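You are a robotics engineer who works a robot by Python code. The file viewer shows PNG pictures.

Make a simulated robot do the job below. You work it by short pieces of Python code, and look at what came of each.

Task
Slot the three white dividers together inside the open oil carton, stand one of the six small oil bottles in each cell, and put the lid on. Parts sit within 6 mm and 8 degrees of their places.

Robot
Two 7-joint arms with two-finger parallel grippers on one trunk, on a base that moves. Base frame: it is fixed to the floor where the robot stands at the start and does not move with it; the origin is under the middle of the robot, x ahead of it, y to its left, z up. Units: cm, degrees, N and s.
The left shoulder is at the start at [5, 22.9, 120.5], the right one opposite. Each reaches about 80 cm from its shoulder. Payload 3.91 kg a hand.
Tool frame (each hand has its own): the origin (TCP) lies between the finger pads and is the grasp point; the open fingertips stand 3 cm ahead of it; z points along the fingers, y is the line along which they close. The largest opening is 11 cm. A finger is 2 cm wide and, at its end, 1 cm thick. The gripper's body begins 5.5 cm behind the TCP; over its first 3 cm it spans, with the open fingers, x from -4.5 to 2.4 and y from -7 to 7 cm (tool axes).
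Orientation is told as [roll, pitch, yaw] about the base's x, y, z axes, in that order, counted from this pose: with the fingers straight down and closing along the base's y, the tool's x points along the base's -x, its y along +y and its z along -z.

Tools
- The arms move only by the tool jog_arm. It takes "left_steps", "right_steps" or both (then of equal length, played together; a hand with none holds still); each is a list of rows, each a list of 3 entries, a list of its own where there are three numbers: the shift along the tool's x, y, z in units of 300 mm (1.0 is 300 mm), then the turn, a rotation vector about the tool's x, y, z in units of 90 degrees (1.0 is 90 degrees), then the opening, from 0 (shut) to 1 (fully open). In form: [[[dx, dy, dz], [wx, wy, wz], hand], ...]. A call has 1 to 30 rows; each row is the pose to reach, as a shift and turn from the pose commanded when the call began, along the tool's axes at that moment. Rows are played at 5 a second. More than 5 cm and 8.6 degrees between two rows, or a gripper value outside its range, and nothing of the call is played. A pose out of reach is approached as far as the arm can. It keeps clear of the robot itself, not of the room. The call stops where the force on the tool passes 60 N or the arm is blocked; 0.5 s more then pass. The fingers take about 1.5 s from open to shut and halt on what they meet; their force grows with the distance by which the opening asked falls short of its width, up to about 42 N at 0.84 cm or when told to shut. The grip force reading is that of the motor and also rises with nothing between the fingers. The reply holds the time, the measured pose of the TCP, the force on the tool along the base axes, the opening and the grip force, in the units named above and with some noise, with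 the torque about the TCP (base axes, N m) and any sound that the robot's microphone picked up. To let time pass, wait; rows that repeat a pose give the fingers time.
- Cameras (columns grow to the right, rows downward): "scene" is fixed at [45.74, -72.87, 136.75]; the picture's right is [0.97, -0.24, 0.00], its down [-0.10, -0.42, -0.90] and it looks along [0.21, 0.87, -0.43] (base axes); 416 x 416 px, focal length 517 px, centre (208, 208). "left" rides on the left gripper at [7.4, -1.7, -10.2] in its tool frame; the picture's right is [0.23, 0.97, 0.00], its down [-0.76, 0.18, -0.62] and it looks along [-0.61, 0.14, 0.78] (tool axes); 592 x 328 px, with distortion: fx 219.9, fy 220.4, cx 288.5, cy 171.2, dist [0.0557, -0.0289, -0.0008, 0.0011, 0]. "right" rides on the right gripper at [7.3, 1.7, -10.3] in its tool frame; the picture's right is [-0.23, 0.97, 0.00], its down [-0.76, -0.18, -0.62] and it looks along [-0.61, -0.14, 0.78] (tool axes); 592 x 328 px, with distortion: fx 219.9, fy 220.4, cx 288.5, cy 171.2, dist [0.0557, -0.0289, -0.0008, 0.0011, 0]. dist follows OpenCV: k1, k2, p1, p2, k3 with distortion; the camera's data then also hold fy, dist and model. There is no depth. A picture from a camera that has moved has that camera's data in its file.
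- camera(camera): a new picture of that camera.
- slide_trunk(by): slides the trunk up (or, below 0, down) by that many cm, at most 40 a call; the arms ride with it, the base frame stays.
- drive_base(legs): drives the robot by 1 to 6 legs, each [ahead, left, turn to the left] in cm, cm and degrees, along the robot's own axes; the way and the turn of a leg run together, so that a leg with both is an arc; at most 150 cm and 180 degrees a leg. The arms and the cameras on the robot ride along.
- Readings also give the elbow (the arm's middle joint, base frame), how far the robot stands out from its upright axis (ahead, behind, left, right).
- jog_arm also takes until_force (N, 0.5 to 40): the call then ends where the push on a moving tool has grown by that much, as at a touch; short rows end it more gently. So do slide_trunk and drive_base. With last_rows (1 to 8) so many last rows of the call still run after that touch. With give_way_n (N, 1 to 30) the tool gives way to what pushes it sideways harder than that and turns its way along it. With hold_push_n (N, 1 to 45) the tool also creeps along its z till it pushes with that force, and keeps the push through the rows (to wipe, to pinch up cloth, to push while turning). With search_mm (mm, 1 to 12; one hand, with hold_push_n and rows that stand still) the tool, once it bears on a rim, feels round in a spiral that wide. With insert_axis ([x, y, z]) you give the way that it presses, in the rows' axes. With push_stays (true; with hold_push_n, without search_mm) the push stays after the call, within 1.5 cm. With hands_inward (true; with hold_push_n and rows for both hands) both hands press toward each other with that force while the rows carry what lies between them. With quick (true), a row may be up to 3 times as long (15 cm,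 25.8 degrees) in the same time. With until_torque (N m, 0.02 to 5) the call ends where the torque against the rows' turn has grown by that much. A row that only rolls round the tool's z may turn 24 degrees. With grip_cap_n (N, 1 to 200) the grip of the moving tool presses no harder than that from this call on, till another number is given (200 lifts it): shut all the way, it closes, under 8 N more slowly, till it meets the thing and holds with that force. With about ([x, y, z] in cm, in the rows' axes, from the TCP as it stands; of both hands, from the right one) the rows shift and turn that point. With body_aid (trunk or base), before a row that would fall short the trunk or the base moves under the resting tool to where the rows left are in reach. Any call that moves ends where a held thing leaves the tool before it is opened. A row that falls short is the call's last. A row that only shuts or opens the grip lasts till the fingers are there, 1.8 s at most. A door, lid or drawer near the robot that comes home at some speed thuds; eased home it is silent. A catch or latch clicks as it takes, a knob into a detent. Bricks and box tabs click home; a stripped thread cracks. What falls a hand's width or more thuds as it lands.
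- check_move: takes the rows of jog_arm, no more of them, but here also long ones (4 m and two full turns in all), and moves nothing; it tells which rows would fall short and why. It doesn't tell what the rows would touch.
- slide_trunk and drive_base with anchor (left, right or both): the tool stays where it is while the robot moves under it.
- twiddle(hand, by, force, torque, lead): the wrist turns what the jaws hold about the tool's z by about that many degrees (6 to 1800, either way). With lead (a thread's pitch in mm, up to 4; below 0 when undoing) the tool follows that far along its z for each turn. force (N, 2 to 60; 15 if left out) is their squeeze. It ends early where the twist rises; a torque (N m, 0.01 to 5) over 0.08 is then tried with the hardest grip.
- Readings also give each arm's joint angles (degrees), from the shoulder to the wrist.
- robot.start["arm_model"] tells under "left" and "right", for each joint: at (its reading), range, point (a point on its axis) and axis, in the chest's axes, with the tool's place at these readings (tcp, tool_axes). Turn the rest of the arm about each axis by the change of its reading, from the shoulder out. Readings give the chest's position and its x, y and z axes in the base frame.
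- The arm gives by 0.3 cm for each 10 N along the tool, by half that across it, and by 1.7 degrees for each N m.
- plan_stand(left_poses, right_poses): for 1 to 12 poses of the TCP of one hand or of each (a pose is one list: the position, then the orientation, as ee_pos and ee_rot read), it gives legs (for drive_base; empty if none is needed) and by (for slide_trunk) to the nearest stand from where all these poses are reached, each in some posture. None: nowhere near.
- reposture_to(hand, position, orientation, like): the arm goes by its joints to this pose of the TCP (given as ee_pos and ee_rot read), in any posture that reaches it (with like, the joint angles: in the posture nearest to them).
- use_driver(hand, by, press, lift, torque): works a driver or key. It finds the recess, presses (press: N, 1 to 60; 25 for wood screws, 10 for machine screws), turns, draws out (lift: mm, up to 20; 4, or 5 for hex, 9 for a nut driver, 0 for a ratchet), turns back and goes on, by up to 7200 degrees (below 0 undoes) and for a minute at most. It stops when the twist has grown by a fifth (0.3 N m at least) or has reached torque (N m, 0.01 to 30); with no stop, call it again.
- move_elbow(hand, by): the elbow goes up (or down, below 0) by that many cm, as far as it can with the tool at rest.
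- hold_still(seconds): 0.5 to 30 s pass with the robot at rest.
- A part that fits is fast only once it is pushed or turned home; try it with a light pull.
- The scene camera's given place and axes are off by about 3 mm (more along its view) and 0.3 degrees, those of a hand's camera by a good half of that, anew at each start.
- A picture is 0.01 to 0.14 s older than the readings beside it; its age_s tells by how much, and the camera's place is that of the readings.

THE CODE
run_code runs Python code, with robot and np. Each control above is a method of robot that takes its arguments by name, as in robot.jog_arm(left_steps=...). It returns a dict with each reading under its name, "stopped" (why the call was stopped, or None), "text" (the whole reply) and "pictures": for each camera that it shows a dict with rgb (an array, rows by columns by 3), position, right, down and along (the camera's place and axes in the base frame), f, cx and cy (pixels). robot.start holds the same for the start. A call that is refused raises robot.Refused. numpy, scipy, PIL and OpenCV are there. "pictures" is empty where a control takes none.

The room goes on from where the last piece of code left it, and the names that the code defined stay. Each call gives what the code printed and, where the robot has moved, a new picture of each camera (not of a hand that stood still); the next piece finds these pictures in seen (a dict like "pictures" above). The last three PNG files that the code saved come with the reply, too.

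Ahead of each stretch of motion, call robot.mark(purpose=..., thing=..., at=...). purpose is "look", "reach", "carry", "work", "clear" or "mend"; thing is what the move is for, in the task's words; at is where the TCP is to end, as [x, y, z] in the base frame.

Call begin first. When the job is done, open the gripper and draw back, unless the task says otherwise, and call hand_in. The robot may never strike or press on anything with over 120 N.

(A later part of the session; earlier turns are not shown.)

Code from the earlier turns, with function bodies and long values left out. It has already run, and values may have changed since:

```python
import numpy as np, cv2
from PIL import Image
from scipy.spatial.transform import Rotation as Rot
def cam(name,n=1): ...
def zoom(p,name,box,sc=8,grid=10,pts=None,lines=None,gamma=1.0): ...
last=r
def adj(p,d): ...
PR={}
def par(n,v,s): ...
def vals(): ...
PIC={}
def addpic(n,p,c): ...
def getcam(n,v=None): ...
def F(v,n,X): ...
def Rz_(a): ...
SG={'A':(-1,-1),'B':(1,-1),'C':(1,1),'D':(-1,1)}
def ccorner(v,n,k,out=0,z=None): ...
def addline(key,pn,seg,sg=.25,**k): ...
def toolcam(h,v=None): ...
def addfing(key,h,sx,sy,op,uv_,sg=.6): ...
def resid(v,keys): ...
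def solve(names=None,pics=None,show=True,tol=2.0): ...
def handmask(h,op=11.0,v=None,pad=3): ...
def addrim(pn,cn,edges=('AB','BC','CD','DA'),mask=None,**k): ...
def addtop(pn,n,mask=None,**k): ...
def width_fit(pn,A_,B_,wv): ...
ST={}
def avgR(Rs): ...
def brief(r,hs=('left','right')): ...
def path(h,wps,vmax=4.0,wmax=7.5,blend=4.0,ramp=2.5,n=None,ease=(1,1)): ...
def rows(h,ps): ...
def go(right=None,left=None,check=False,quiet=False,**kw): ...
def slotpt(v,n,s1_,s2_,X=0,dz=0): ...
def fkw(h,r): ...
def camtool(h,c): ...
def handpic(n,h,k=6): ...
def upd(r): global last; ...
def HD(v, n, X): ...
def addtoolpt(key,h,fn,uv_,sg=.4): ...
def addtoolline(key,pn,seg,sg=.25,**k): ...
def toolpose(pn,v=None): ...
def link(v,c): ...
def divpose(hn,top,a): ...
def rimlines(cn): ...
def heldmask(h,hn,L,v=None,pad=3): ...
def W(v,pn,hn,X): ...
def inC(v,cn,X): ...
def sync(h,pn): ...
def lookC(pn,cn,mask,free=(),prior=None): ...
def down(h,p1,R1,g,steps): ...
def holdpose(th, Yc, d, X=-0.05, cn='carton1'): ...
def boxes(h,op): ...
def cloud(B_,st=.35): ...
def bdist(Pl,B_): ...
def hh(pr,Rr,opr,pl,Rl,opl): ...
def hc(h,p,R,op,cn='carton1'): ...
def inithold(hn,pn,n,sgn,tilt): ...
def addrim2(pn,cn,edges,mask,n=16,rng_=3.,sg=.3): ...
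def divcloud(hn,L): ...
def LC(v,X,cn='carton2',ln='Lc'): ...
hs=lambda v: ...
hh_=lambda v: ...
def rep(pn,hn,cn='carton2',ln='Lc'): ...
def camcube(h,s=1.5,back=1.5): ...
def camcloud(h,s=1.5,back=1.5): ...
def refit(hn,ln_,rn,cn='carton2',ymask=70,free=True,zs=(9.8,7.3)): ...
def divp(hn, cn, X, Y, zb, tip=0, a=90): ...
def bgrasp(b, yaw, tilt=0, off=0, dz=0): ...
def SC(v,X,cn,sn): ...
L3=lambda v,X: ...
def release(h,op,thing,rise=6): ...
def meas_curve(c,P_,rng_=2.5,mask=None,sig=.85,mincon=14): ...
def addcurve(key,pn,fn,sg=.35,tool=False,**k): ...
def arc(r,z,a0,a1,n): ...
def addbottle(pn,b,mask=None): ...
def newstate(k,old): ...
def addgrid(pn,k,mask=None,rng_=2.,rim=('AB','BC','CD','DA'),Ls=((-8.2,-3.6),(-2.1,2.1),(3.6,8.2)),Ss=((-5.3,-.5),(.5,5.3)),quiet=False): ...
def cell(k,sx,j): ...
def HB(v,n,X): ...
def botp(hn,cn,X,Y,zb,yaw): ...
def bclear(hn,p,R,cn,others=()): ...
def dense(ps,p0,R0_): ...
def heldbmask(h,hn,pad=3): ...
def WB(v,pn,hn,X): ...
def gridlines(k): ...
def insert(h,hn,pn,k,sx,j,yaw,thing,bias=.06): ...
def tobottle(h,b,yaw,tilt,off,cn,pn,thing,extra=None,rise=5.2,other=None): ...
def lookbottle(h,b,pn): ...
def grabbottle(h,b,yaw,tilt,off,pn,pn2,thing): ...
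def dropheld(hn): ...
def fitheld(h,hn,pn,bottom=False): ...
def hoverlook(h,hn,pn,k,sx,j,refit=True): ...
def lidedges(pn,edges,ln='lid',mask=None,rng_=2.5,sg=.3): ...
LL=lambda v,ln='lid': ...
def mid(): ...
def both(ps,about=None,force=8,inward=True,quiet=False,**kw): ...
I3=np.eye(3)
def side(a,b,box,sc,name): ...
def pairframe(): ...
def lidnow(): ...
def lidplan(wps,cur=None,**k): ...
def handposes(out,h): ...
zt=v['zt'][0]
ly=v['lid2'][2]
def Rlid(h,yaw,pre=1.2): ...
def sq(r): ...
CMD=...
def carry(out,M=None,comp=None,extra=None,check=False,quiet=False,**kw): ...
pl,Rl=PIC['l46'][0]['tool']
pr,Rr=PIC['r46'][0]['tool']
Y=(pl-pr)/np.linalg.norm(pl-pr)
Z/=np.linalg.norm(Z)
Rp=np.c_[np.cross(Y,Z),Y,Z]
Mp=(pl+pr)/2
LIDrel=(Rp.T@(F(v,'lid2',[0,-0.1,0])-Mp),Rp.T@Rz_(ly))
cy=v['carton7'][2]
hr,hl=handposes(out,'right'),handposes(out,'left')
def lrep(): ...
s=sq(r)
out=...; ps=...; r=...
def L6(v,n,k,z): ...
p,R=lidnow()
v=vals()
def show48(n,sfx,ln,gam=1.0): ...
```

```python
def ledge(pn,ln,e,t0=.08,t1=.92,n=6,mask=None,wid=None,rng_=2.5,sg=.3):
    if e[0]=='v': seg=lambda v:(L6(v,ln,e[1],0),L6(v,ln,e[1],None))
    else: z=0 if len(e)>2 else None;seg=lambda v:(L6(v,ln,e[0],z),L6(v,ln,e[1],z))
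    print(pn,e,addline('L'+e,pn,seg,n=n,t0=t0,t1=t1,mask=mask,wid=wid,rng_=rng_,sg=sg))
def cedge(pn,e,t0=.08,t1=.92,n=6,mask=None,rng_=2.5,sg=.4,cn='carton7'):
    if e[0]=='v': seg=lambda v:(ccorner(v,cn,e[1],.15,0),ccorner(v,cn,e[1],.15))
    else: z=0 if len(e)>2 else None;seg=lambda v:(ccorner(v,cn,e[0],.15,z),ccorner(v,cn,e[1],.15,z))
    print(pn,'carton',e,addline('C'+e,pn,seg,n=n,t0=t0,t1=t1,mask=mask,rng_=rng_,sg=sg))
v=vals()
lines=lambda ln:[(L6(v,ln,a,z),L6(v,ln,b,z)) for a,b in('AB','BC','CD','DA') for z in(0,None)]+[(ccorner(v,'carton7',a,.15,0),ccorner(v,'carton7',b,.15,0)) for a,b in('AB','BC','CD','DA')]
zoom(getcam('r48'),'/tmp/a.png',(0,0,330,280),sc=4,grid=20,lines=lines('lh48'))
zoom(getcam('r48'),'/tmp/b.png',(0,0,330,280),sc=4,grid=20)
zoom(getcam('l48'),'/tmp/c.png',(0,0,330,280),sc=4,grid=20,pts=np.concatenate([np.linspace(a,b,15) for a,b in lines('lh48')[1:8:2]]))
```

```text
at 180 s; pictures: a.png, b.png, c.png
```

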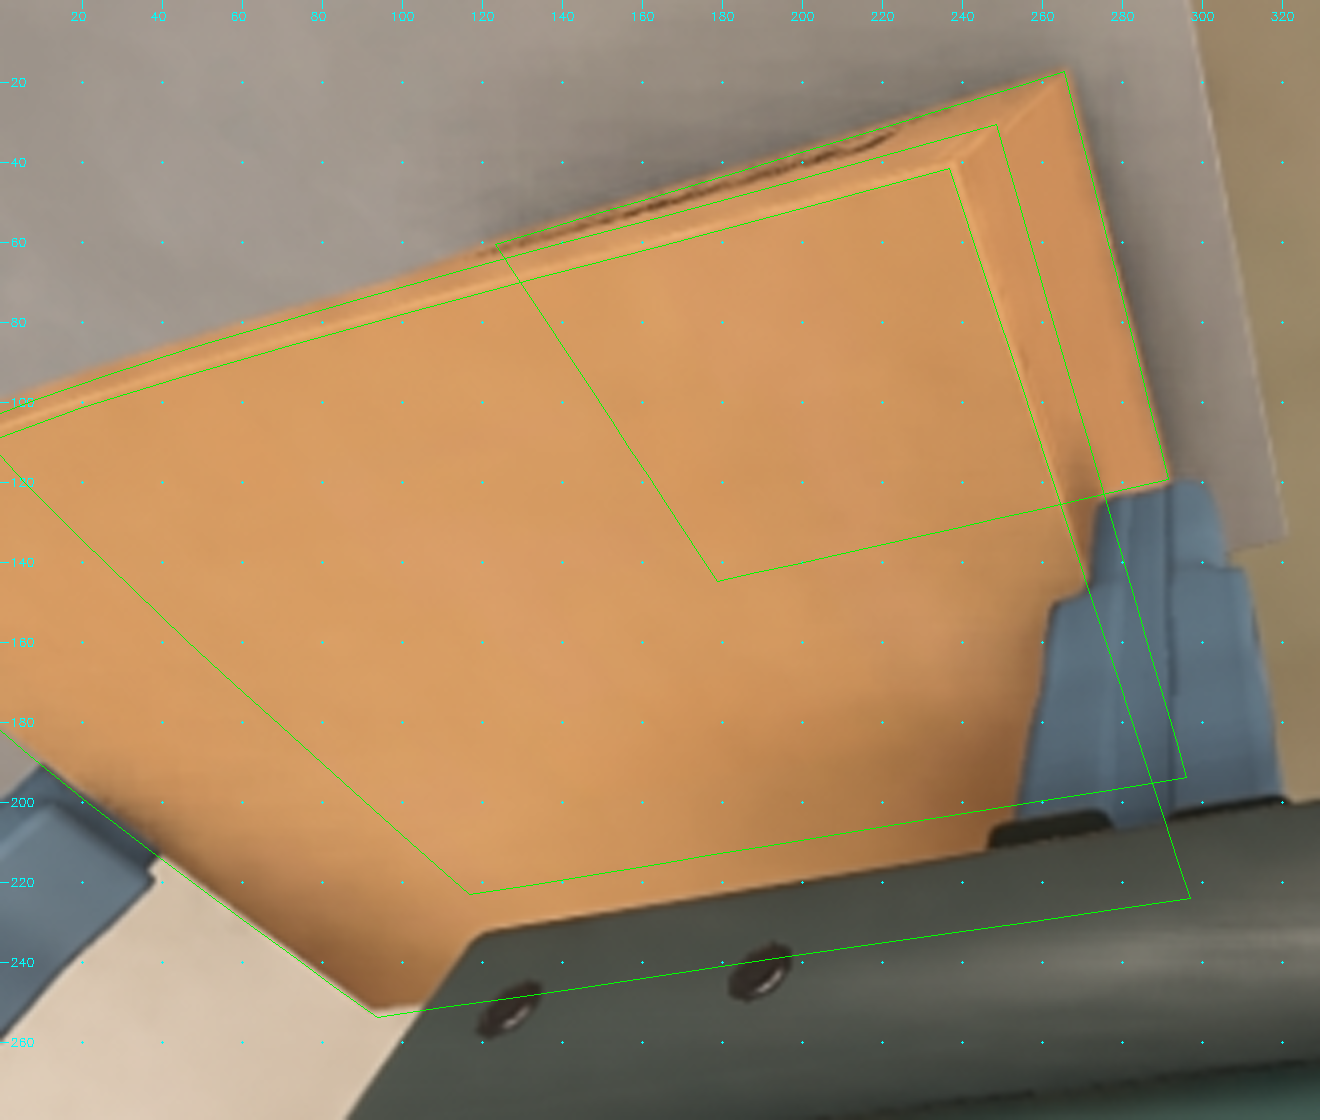

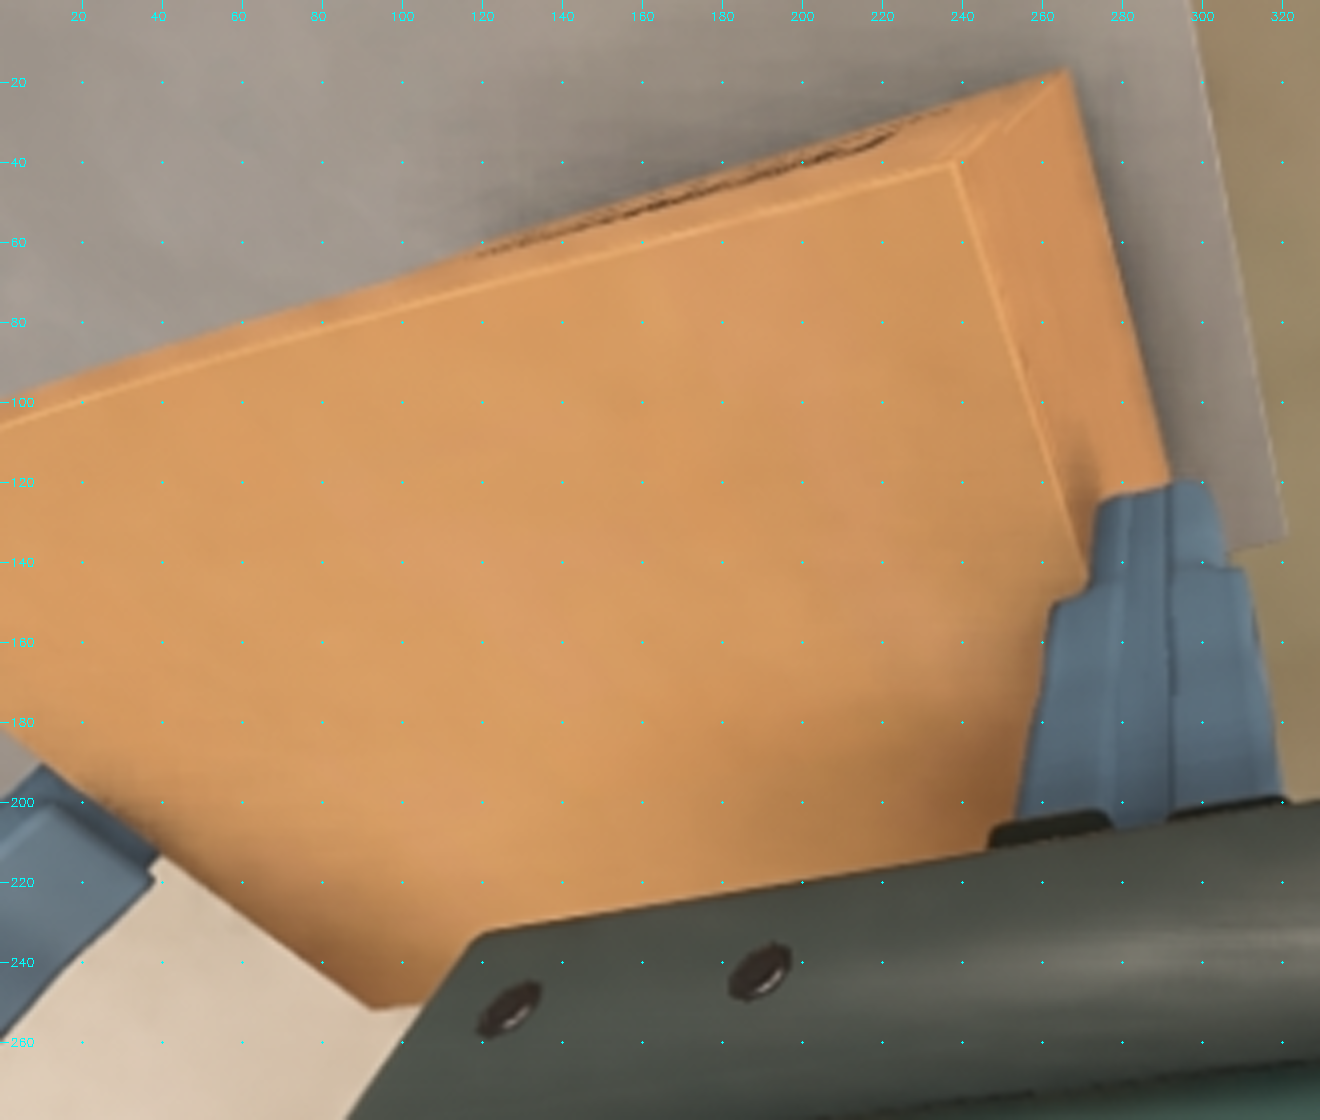

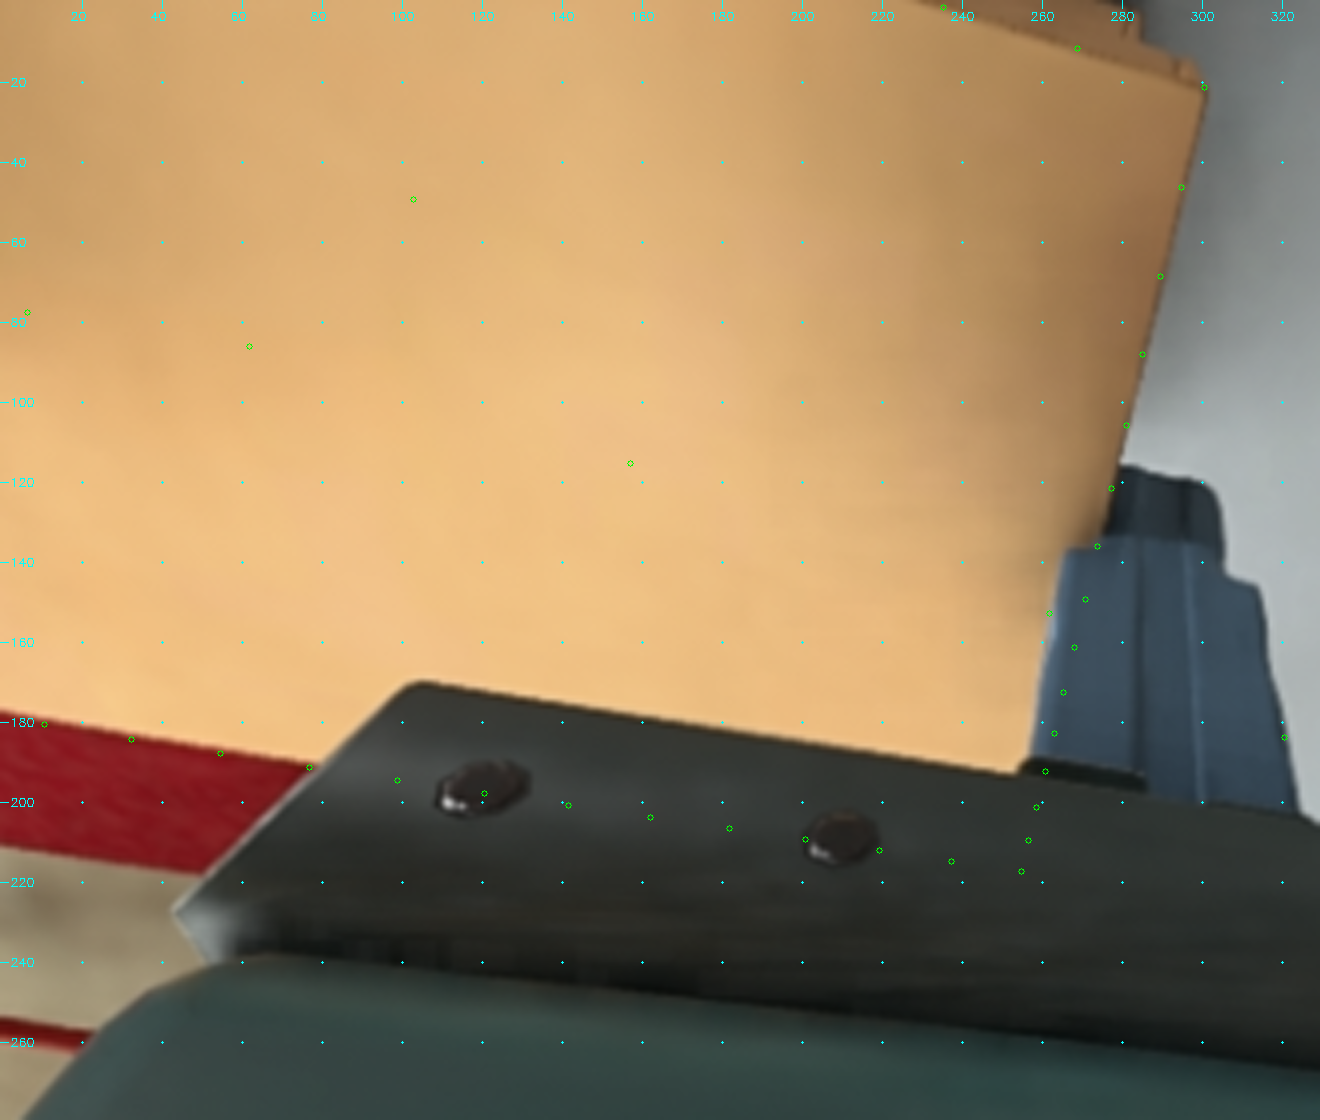

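```python
def fitlid(sfx,ln,low=False):
    rn,lnn,sn='r'+sfx,'l'+sfx,'s'+sfx
    for n in(rn,lnn):PR['n_'+n][2][:]=[.06]*3+[.15]*3
    ledge(rn,ln,'BC',.02,.6,8,wid=np.array([.1,0,-.1])*.9,sg=.4)
    ledge(rn,ln,'AB',.6,.97,4,wid=np.array([0,.1,.1])*.9,sg=.4)
    ledge(rn,ln,'BCb',.42,.8,4)
    ledge(rn,ln,'CD',.7,.97,3)
    ledge(rn,ln,'DA',.015,.1,1)
    cedge(rn,'ABb',.05,.95,6);cedge(rn,'BCb',.02,.9,6)
    ledge(lnn,ln,'CD',.6,.97,5);ledge(lnn,ln,'BC',.05,.3,3);ledge(lnn,ln,'DAb',.004,.035,1);ledge(lnn,ln,'DA',.02,.16,3)
    ledge(sn,ln,'CD',.66,.97,3);ledge(sn,ln,'BC',.03,.24,2);ledge(sn,ln,'vB',.15,.9,2);ledge(sn,ln,'ABb',.1,.42,3);ledge(sn,ln,'ABb',.66,.9,2);ledge(sn,ln,'vD',.1,.9,2)
    cedge(sn,'vB',.1,.9,5);cedge(sn,'ABb',.6,.95,3);cedge(sn,'vD',.1,.8,4)
fitlid('48','lh48')
print(PR['lh48'][0])
solve(['lh48','n_l48','n_r48'],pics=['l48','r48','s48'],show=['lh48','n_l48','n_r48'],tol=1.5)
```

```text
r48 BC [1.28 1.33 1.43 1.55 1.63 1.65 1.85 1.85]
r48 AB [0.55 0.85]
r48 BCb [2.25 2.38 2.38]
r48 CD [-0.8  -0.72 -0.65]
r48 DA []
r48 carton ABb [0.55 0.68 0.8  0.83 0.9  0.9 ]
r48 carton BCb [0.83 1.2  1.25 1.23 1.35 1.43]
l48 CD [0.1  0.93 1.28 1.55]
l48 BC [-1.22 -1.12]
l48 DAb []
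l48 DA [-0.92 -0.75]
s48 CD [0.05 0.   0.03]
s48 BC [-0.72 -0.37]
s48 vB [-0.85 -0.82]
s48 ABb [0.53 0.55 0.55]
s48 ABb [0.55 0.55]
s48 vD [-0.15]
s48 carton vB [-0.12 -0.17  0.05 -0.57 -0.72]
s48 carton ABb []
s48 carton vD [-0.05  0.  ]
[ 0.07  0.12 14.24 -0.09 -0.22 -0.94]
lh48 [ 0.06  0.2  14.16  0.3  -0.54 -1.18] +- [0.02 0.03 0.03 0.18 0.21 0.1 ]
n_l48 [ 0.02 -0.01 -0.   -0.01 -0.07  0.04] +- [0.03 0.04 0.04 0.13 0.14 0.12]
n_r48 [-0.02  0.05  0.06  0.07  0.03  0.14] +- [0.04 0.03 0.03 0.07 0.08 0.09]
cost 10.4 n 53 bad []
at 180 s; pictures: none, as the robot has not moved
```

```python
def pose6(q): return F(v,'carton7',q[:3]),Rz_(cy)@Rot.from_euler('xyz',q[3:],degrees=True).as_matrix()
def setrel(q):
    global LIDrel
    p,R=pose6(np.array(q,float));M,Rp=pairframe();LIDrel=(Rp.T@(p-M),Rp.T@R)
v=vals();setrel([0.06,0.18,14.18,0.15,-0.42,-1.12])
out,ps=lidplan([pose6([0,0,13.52,0,0,0])],n=4,ease=(0,1))
r=carry(out);lrep()
handpic('l49','left',10);handpic('r49','right',10);addpic('s49',cam('scene',12),'scene')
def ledge(pn,ln,e,t0=.08,t1=.92,n=6,mask=None,wid=None,rng_=2.5,sg=.3):
    if e[0]=='v': seg=lambda v:(L6(v,ln,e[1],0),L6(v,ln,e[1],None))
    else: z=0 if len(e)>2 else None;seg=lambda v:(L6(v,ln,e[0],z),L6(v,ln,e[1],z))
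    print(pn,e,addline('L'+e+str(t0),pn,seg,n=n,t0=t0,t1=t1,mask=mask,wid=wid,rng_=rng_,sg=sg))
def lid6():
    p,R=lidnow();return np.r_[inC(v,'carton7',p),Rot.from_matrix(Rz_(cy).T@R).as_euler('xyz',degrees=True)]
par('lh49',lid6(),[.2,.2,.15,.5,.7,1])
fitlid('49','lh49')
solve(['lh49','n_l49','n_r49'],pics=['l49','r49','s49'],show=['lh49','n_l49','n_r49'],tol=1.5)
show48(0,'49','lh49')
```

```text
t 181.5 stopped None chest [8.42, 0.03, 121.41]
left [ 48.29  -7.82 102.64] [0.01 0.03 9.05] F [-2.7, 19.7, 0.4] M [0.27, 0.07, -0.06] op 0.0 31.5 q [98.6, 1.3, -99.0, 88.5, -81.1, 81.5, -85.2] elb [44.16, 21.7, 125.85]
right [ 51.43 -27.61 102.59] [  -0.3     0.17 -172.05] F [3.8, -20.5, -1.8] M [-0.29, -0.11, 0.01] op 0.0 32.0 q [86.9, 60.9, -85.8, 109.9, -90.8, 91.6, 40.9] elb [30.15, -49.12, 120.84]
  > left joints allow a turn about the tool's z of: [80.0, -280.0]
  > right joints allow a turn about the tool's z of: [130.0, -210.0]
squeeze 20.4 span 20.04
lid in carton frame [-0.03 -0.01 13.6 ] [ 0.27 -0.27  0.3 ]
  left [-0.19  9.95 17.51] [ 0.06 19.88  0.4 ]
  right [  0.18 -10.09  17.46] [  0.92 -20.83  -1.8 ]
r49 BC [2.38 2.28 2.18 2.15 2.05 2.03 1.95 1.88]
r49 AB [-0.2  -0.2  -0.12]
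r49 BCb [2.03 1.8 ]
r49 CD [-2.07 -1.92 -1.82]
r49 DA []
r49 carton ABb [0.4  0.45 0.48 0.48 0.4  0.38]
r49 carton BCb [0.73 1.05 0.85 0.88 0.85 0.9 ]
l49 CD [-1.52 -0.75 -0.55 -0.5 ]
l49 BC [0.85 0.73]
l49 DAb []
l49 DA [-0.57 -0.52]
s49 CD [-0.35 -0.32 -0.32]
s49 BC [0.35]
s49 vB [0.2  0.23]
s49 ABb []
s49 ABb []
s49 vD [0.18]
s49 carton vB [-0.15 -0.15 -0.1  -0.57 -0.67]
s49 carton ABb []
s49 carton vD [-0.07 -0.02]
lh49 [ 0.01  0.   13.58  0.03 -0.46  0.32] +- [0.02 0.03 0.04 0.24 0.24 0.1 ]
n_l49 [ 0.03  0.    0.02  0.01 -0.1   0.02] +- [0.03 0.04 0.05 0.13 0.14 0.13]
n_r49 [0.01 0.04 0.   0.09 0.06 0.05] +- [0.04 0.04 0.03 0.07 0.09 0.09]
cost 7.3 n 50 bad [(('l49', 'LCD0.6'), [2.8, 0.2, -0.5, -0.8])]
at 182 s; pictures: scene, right, left, a.png, b.png, c.png
```

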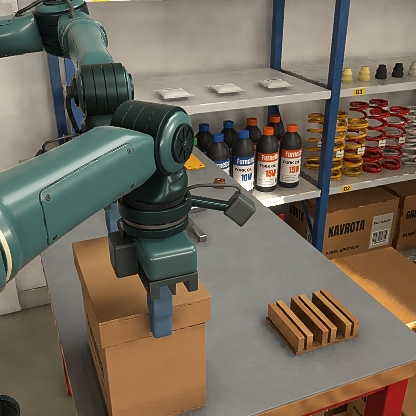

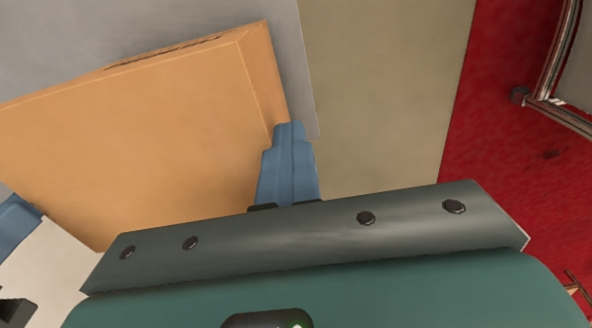

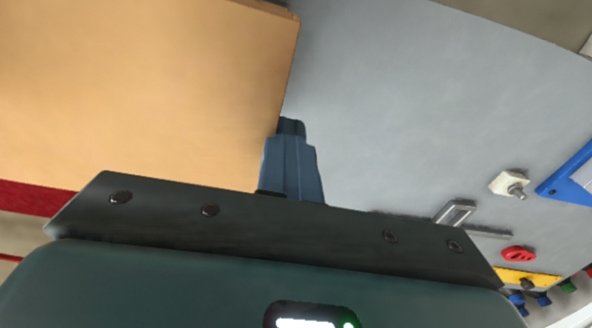

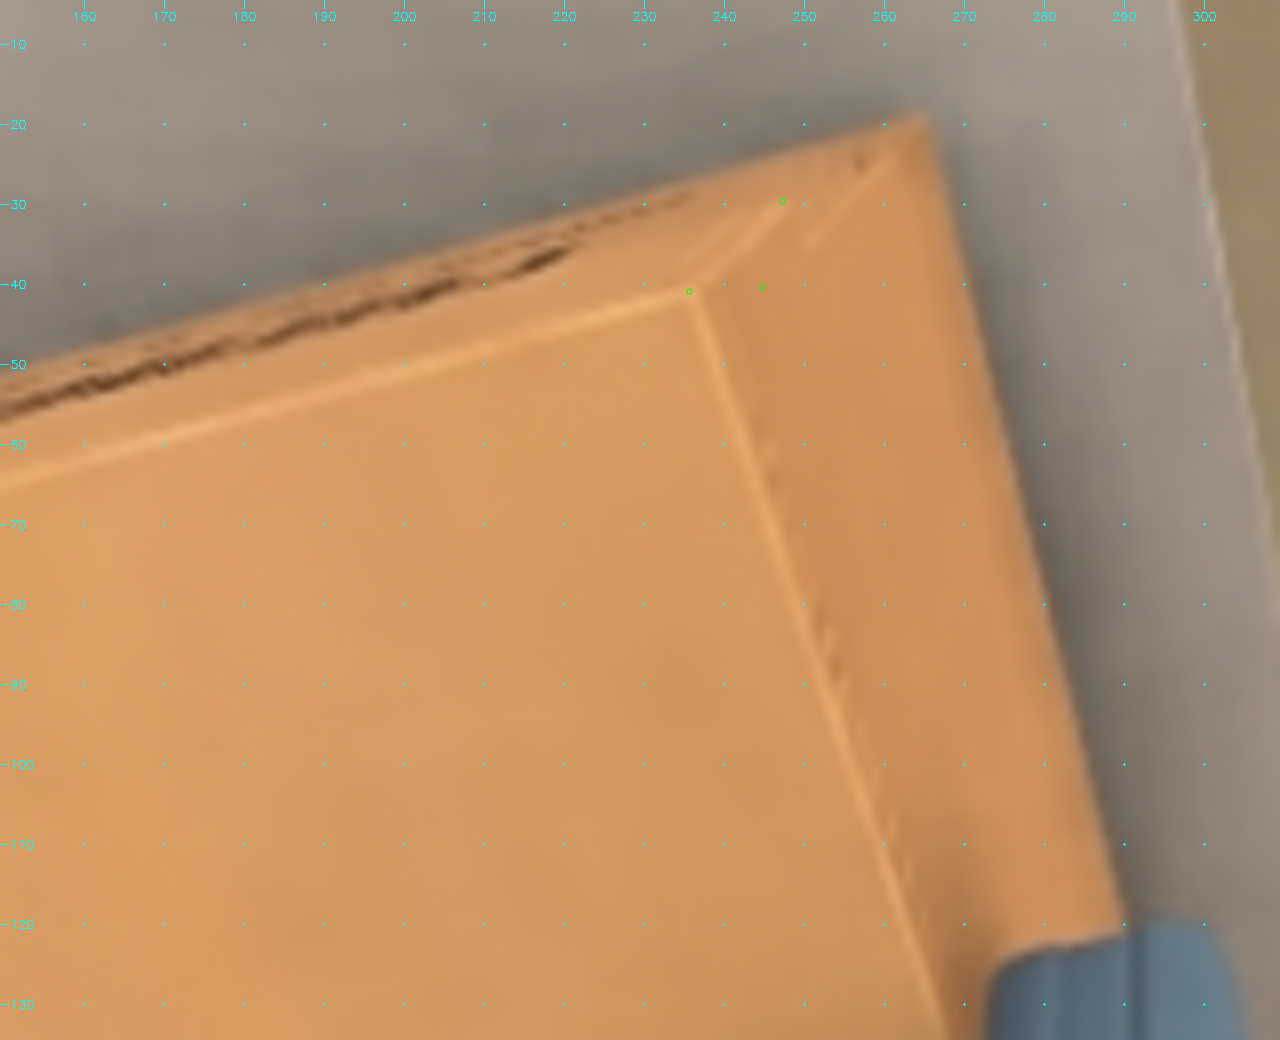

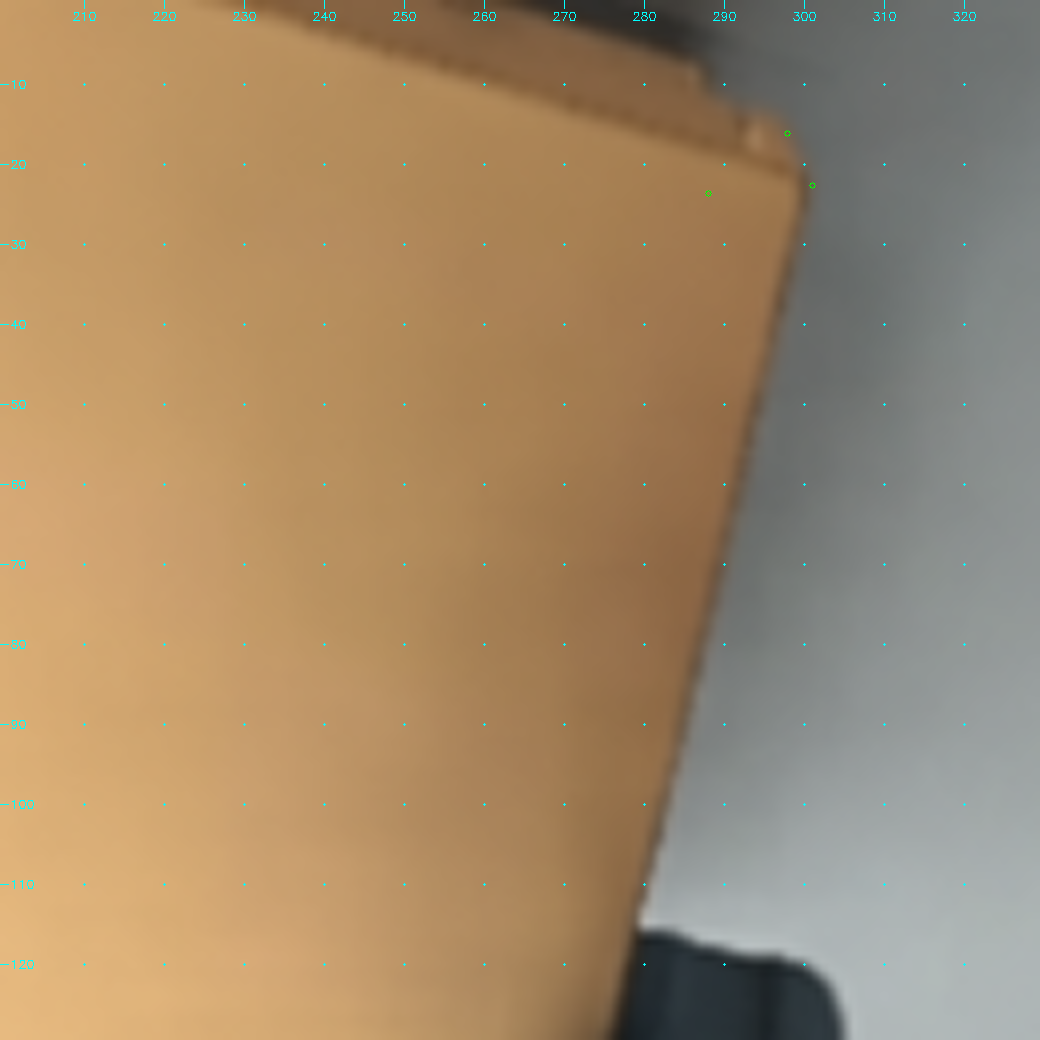

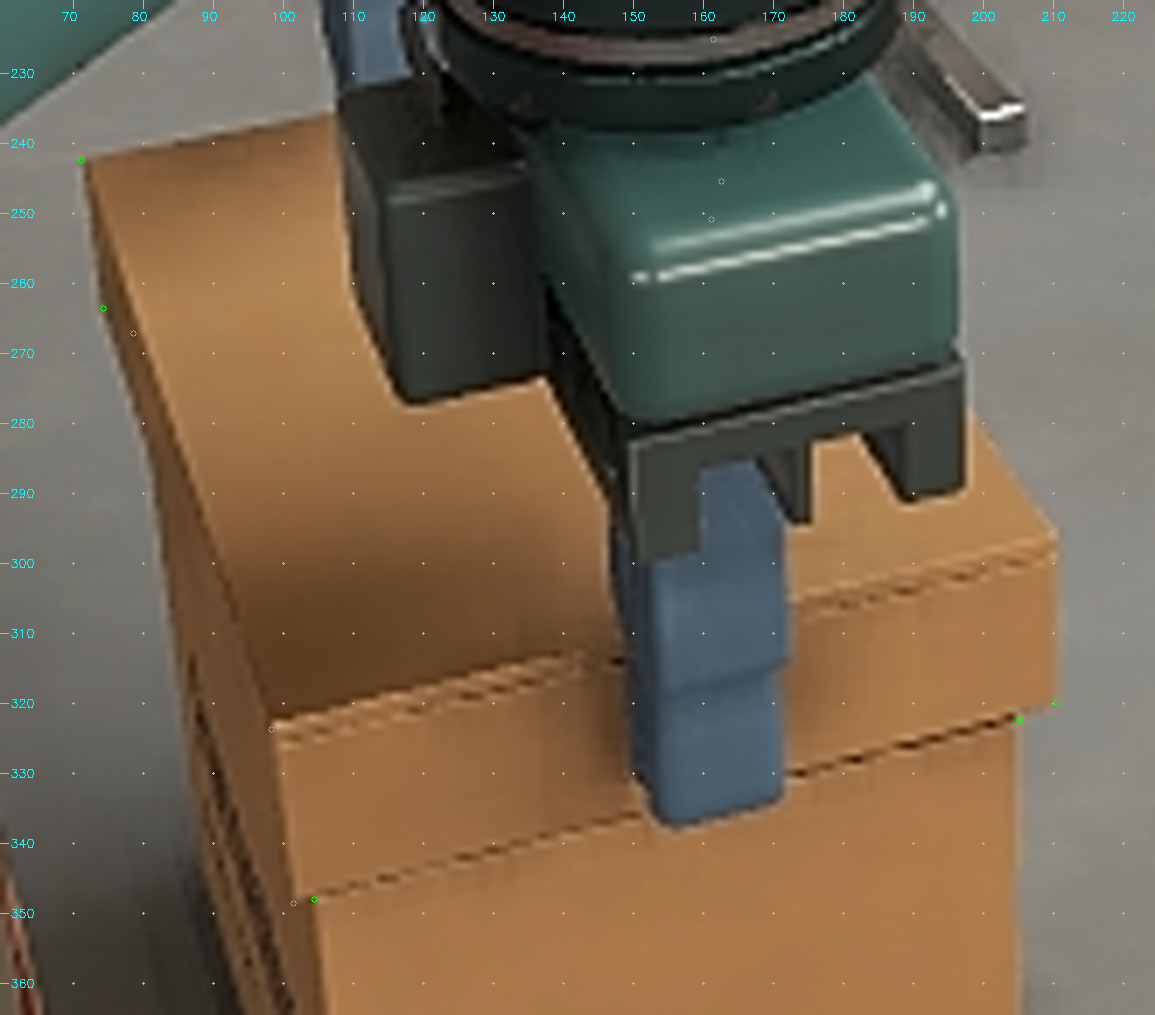

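```python
setrel([0.0,0.0,13.58,0.08,-0.42,0.31])
robot.mark(purpose='carry',thing='lid',at=F(v,'carton7',[0,-10.1,13.9]).tolist())
p0,R0l=lidnow();M=mid();out=[]
for z,f in[(13.45,.7),(13.27,1),(13.05,1),(12.8,1),(12.5,1),(12.1,1),(11.65,1),(11.2,1),(10.8,1),(10.5,1),(10.25,1),(10.05,1),(9.9,1)]:
    p,R=pose6(np.array([0,0,z,.08*(1-f),-.42+.33*f,.31-.26*f]));Q=R@R0l.T;out.append((p+Q@(M-p0)-M,Q))
r=carry(out,until_force=5);lrep()
```

```text
STOPPED: commanded pose re-estimated
t 184.8 stopped stopped in row 13 (left hand): the force on the tool changed by as much as was asked; the commanded pose now lies on the row's line, as far along as the tool got chest [8.4, 0.03, 121.41]
left [48.4  -7.78 99.25] [0.14 0.46 8.77] F [0.1, 2.8, 1.3] M [0.05, -0.01, -0.07] op 0.0 31.8 q [95.3, 0.8, -101.6, 87.5, -83.6, 78.9, -85.8] elb [44.25, 21.49, 123.96]
right [ 51.52 -27.74  99.22] [   0.16   -0.29 -172.12] F [0.4, -2.2, 1.2] M [-0.04, 0.0, 0.04] op 0.0 32.0 q [83.2, 60.5, -87.5, 109.2, -94.2, 88.2, 40.9] elb [30.28, -48.97, 119.57]
  > left joints allow a turn about the tool's z of: [80.0, -260.0]
  > right joints allow a turn about the tool's z of: [130.0, -210.0]
  > stopped in row 13 (left hand): the force on the tool changed by as much as was asked; the commanded pose now lies on the row's line, as far along as the tool got
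squeeze 2.5 span 20.2
lid in carton frame [ 0.06 -0.07 10.2 ] [-0.01  0.03  0.18]
  left [-0.08  9.97 14.12] [0.49 2.76 1.3 ]
  right [  0.24 -10.23  14.09] [ 0.09 -2.23  1.2 ]
at 185 s; pictures: scene, right, left
```

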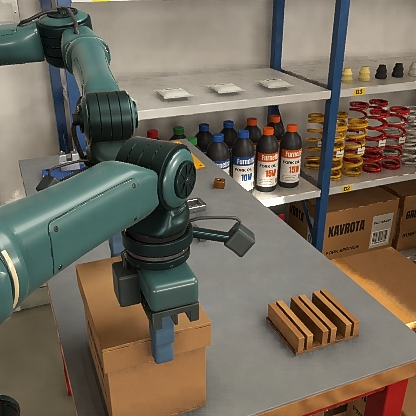

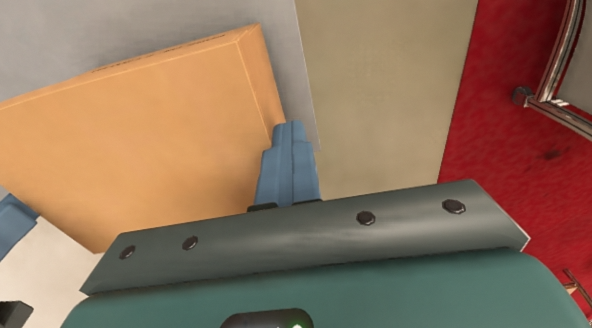

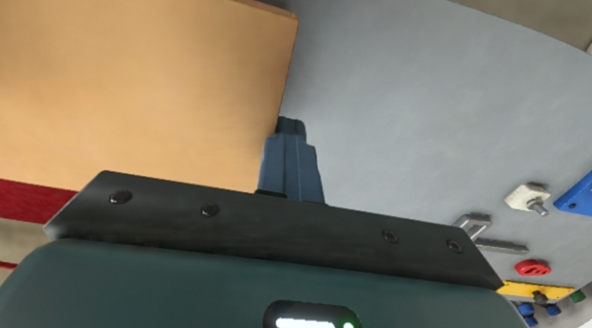

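```python
handpic('l50','left',10);handpic('r50','right',10);addpic('s50',cam('scene',12),'scene')
par('lh50',lid6(),[.2,.2,.2,.5,.7,1])
fitlid('50','lh50')
solve(['lh50','n_l50','n_r50'],pics=['l50','r50','s50'],show=['lh50','n_l50','n_r50'],tol=1.5)
show48(0,'50','lh50')
```

```text
r50 BC [1.8  1.83 1.83 1.9  1.95 2.08 2.08]
r50 AB [1.48 1.75]
r50 BCb [2.55 2.45 2.45]
r50 CD [-1.22 -1.12 -1.07]
r50 DA []
r50 carton ABb [0.53 0.58 0.6  0.65 0.58]
r50 carton BCb [1.43 1.68 1.73 1.78 1.68]
l50 CD [-1.3  -0.4  -1.82]
l50 BC [-1.05 -1.02]
l50 DAb [1.98]
l50 DA [1.3  1.35]
s50 CD [-0.47 -0.55 -0.6 ]
s50 BC [-0.72]
s50 vB [-0.42]
s50 ABb []
s50 ABb []
s50 vD [-0.15]
s50 carton vB [0.08 0.03]
s50 carton ABb []
s50 carton vD [ 0.   -0.32]
lh50 [ 0.04 -0.08 10.13  0.07 -0.11  0.1 ] +- [0.02 0.03 0.04 0.23 0.2  0.1 ]
n_l50 [ 0.04  0.    0.02  0.13  0.03 -0.11] +- [0.03 0.04 0.05 0.13 0.13 0.13]
n_r50 [-0.03  0.03  0.09  0.1  -0.06  0.15] +- [0.04 0.04 0.03 0.08 0.09 0.1 ]
cost 12.1 n 43 bad [(('l50', 'LCD0.6'), [0.5, -2.8, 1.1]), (('l50', 'LDAb0.004'), [-2.9])]
at 185 s; pictures: a.png, b.png, c.png
```

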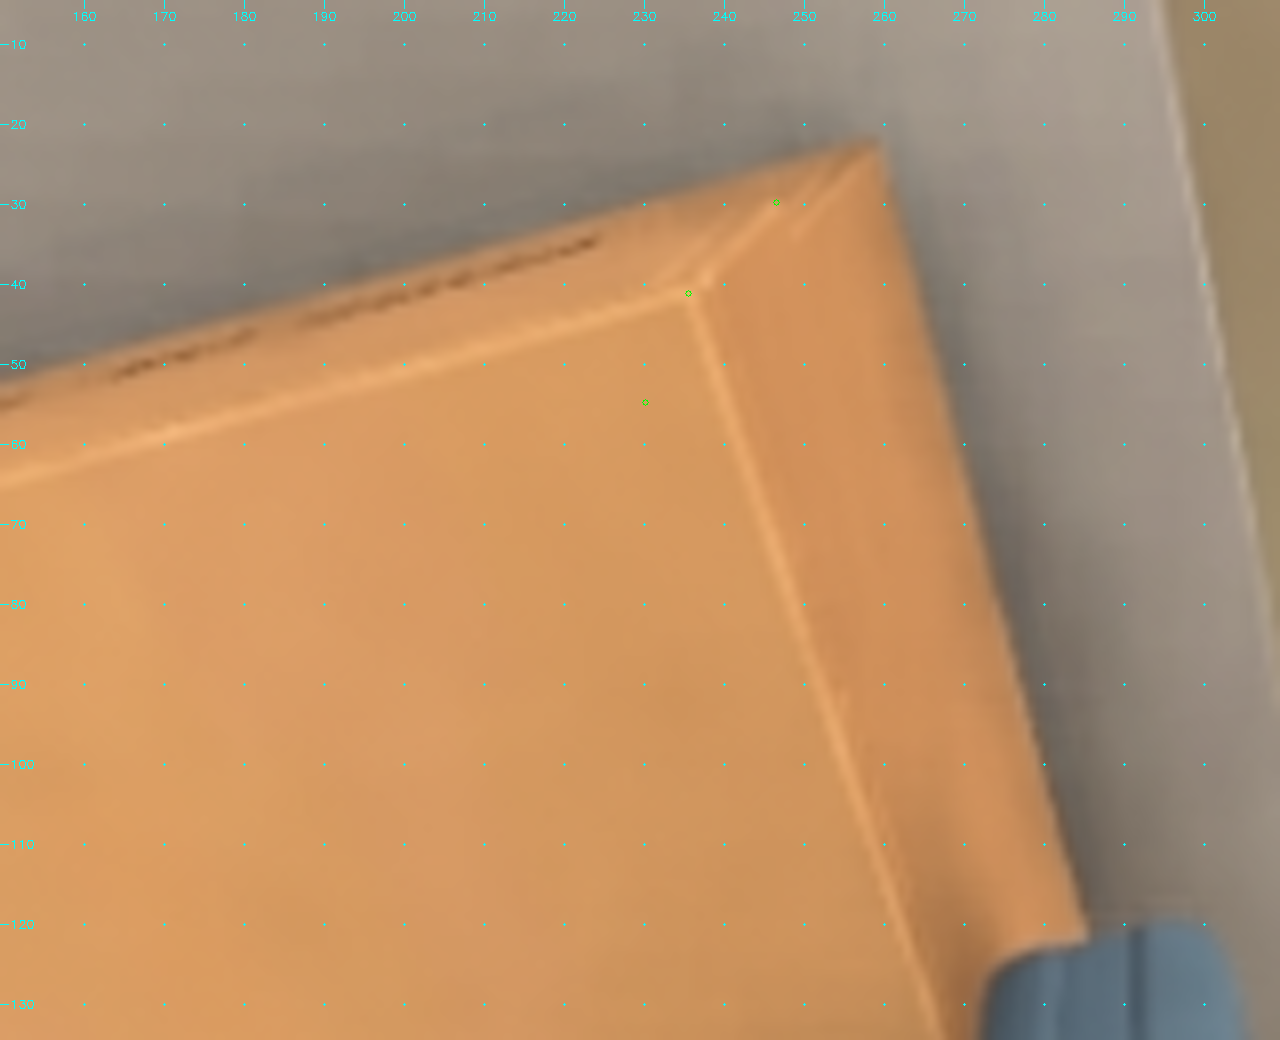

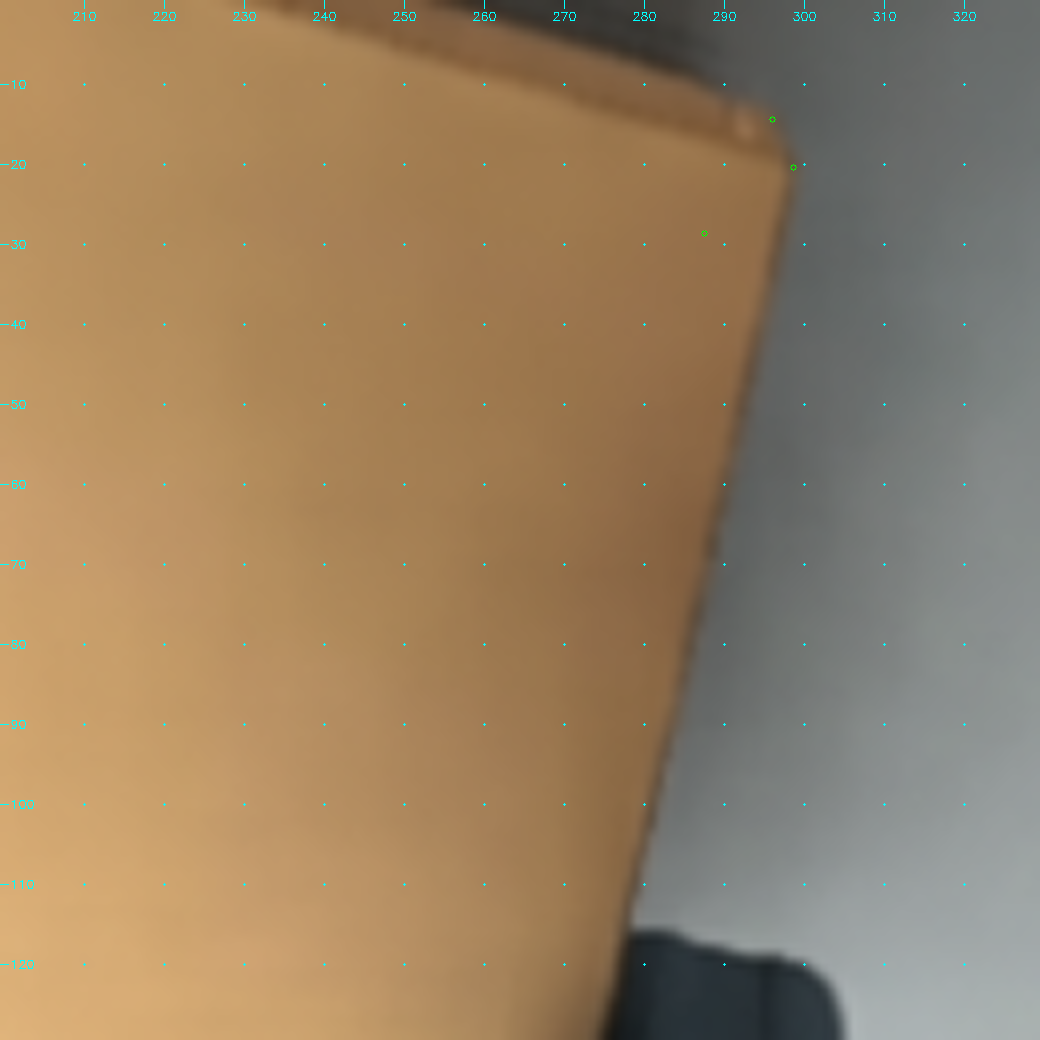

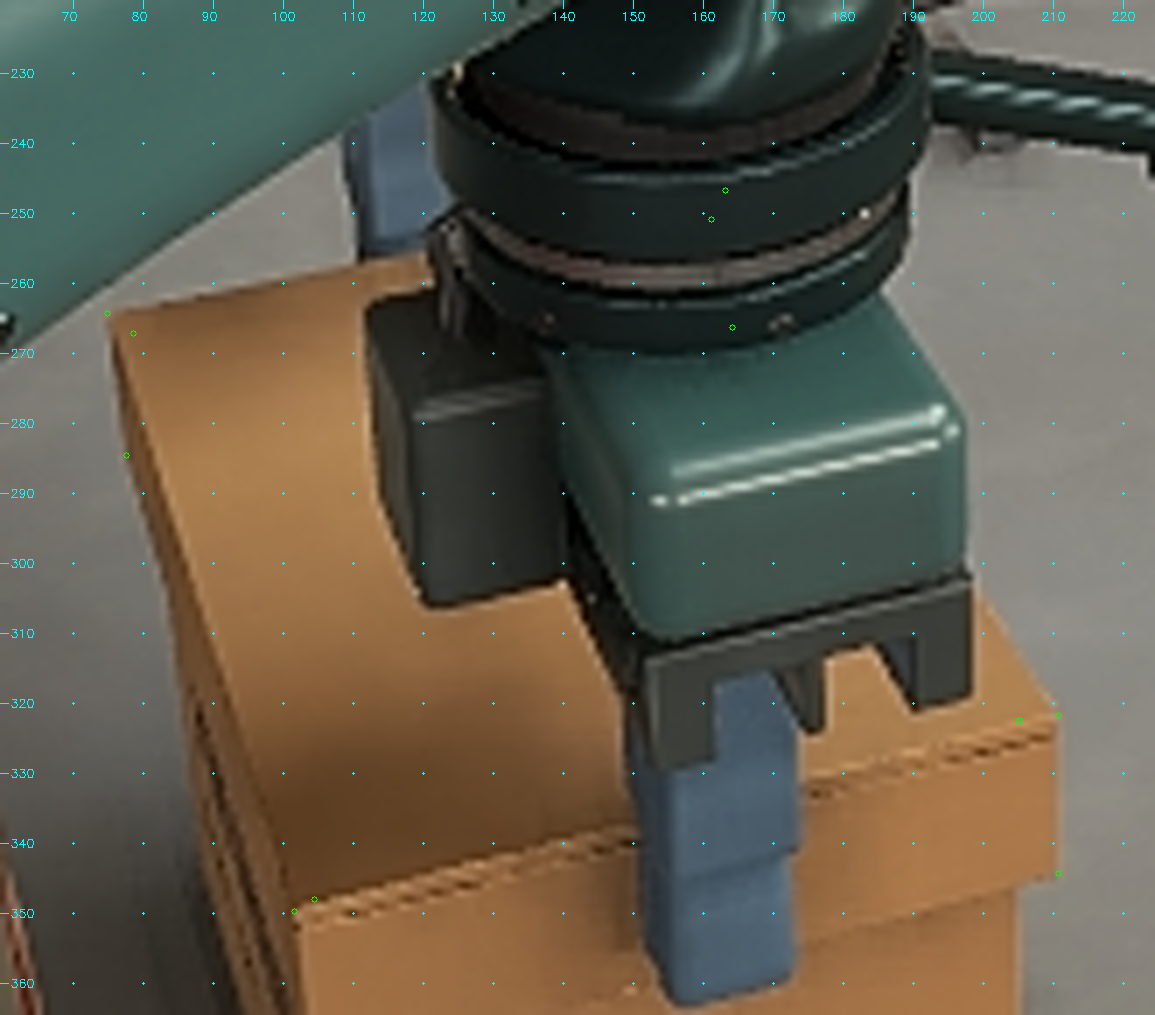

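```python
robot.mark(purpose='work',thing='lid',at=F(v,'carton7',[0,-10.1,13.6]).tolist())
for h in CMD:CMD[h]=[ST[h]['p'].copy(),ST[h]['R'].copy()]
r=carry([(np.array([0,0,-z]),I3) for z in(.25,.45,.6,.75,.9,1.05)],until_force=10);lrep()
print(r['text'])
```

```text
t 186.3 stopped None chest [8.34, -0.05, 121.38]
left [48.49 -7.8  98.44] [-0.02  0.28  8.76] F [0.0, 5.0, 6.2] M [0.01, 0.02, 0.0] op 0.0 32.5 q [94.5, 0.8, -102.2, 87.3, -84.5, 78.1, -85.8] elb [44.6, 21.44, 123.45]
right [ 51.43 -27.72  98.48] [   0.06   -0.28 -172.13] F [-0.1, -4.4, 5.4] M [0.03, -0.01, 0.03] op 0.0 32.3 q [82.2, 60.4, -87.8, 108.9, -94.9, 87.2, 40.7] elb [30.5, -48.88, 119.1]
  > left joints allow a turn about the tool's z of: [80.0, -260.0]
  > right joints allow a turn about the tool's z of: [130.0, -210.0]
squeeze 4.6 span 20.14
lid in carton frame [ 0.07 -0.08  9.43] [-0.19 -0.07 -0.34]
  left [ 0.01  9.94 13.31] [0.69 4.95 6.2 ]
  right [  0.15 -10.2   13.35] [-0.71 -4.34  5.4 ]
clock: 186.3
left_ee_pos: [48.4, -7.89, 98.48]
left_ee_rot: [0.0, 0.2, 8.7]
left_ft_force: [0.0, 5.0, 6.2]
left_moment: [0.01, 0.02, 0.0]
left_opening: 0.0
left_grip_force: 32.5
left_joint angles: [94.5, 0.8, -102.2, 87.3, -84.5, 78.1, -85.8]
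left_elbow: [44.6, 21.44, 123.45]
right_ee_pos: [51.46, -27.65, 98.53]
right_ee_rot: [0.1, -0.3, -172.1]
right_ft_force: [-0.1, -4.4, 5.4]
right_moment: [0.03, -0.01, 0.03]
right_opening: 0.0
right_grip_force: 32.3
right_joint angles: [82.2, 60.4, -87.8, 108.9, -94.9, 87.2, 40.7]
right_elbow: [30.5, -48.88, 119.1]
left joints allow a turn about the tool's z of: [80.0, -260.0]
right joints allow a turn about the tool's z of: [130.0, -210.0]
trunk travel left (down, up): [-43.4, 6.9]
robot x, y, heading: [8.25, -0.06, -0.2]
stands out: [53.3, 29.5, 29.5, 55.1]
chest position: [8.34, -0.05, 121.38]
chest axes: [[1.0, -0.0001, 0.0009], [0.0001, 1.0, -0.0003], [-0.0009, 0.0003, 1.0]]
at 186 s; pictures: scene, right, left
```

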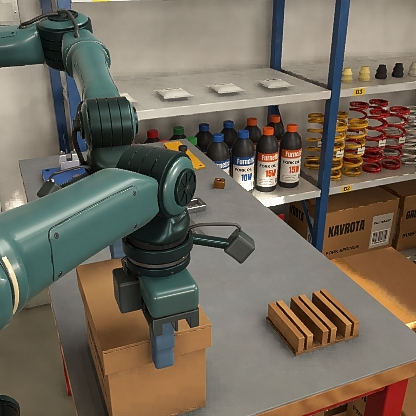

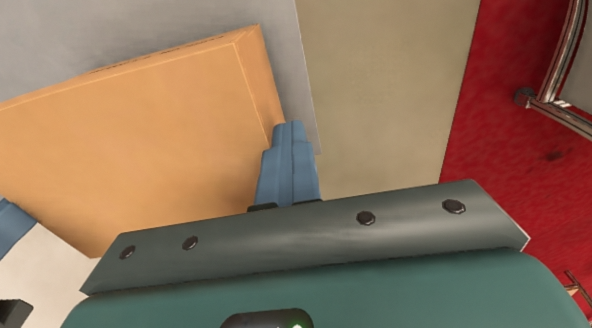

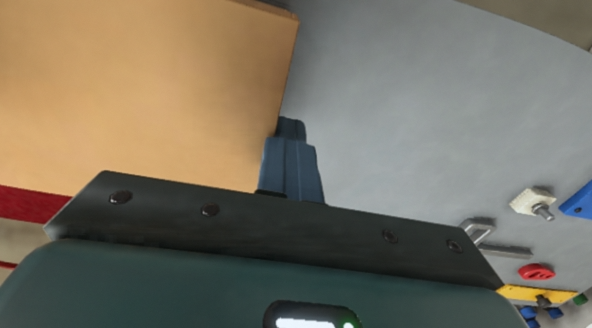

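```python
addpic('s51',cam('scene',12),'scene')
par('lh51',PR['lh50'][0],[.2,.2,.2,.5,.7,1])
for sn in('s50','s51'):
    ln='lh51'
    ledge(sn,ln,'CD',.66,.97,3);ledge(sn,ln,'BC',.03,.2,2);ledge(sn,ln,'vB',.15,.9,2);ledge(sn,ln,'vD',.1,.9,2)
side('s50','s51',(65,245,220,390),4,'/tmp/a.png')
d=PIC['s51'][0]['rgb'].astype(float)-PIC['s50'][0]['rgb'];Image.fromarray(cv2.resize(np.clip(128+3*d,0,255).astype(np.uint8)[245:410,65:220],None,fx=5,fy=5,interpolation=cv2.INTER_CUBIC)).save('/tmp/b.png')
```

```text
s50 CD [-0.02 -0.1  -0.1 ]
s50 BC [-0.2]
s50 vB [-0.22]
s50 vD [-0.07]
s51 CD [-1.45 -1.42]
s51 BC [-0.8]
s51 vB [-0.15]
s51 vD [0.1]
at 186 s; pictures: a.png, b.png
```

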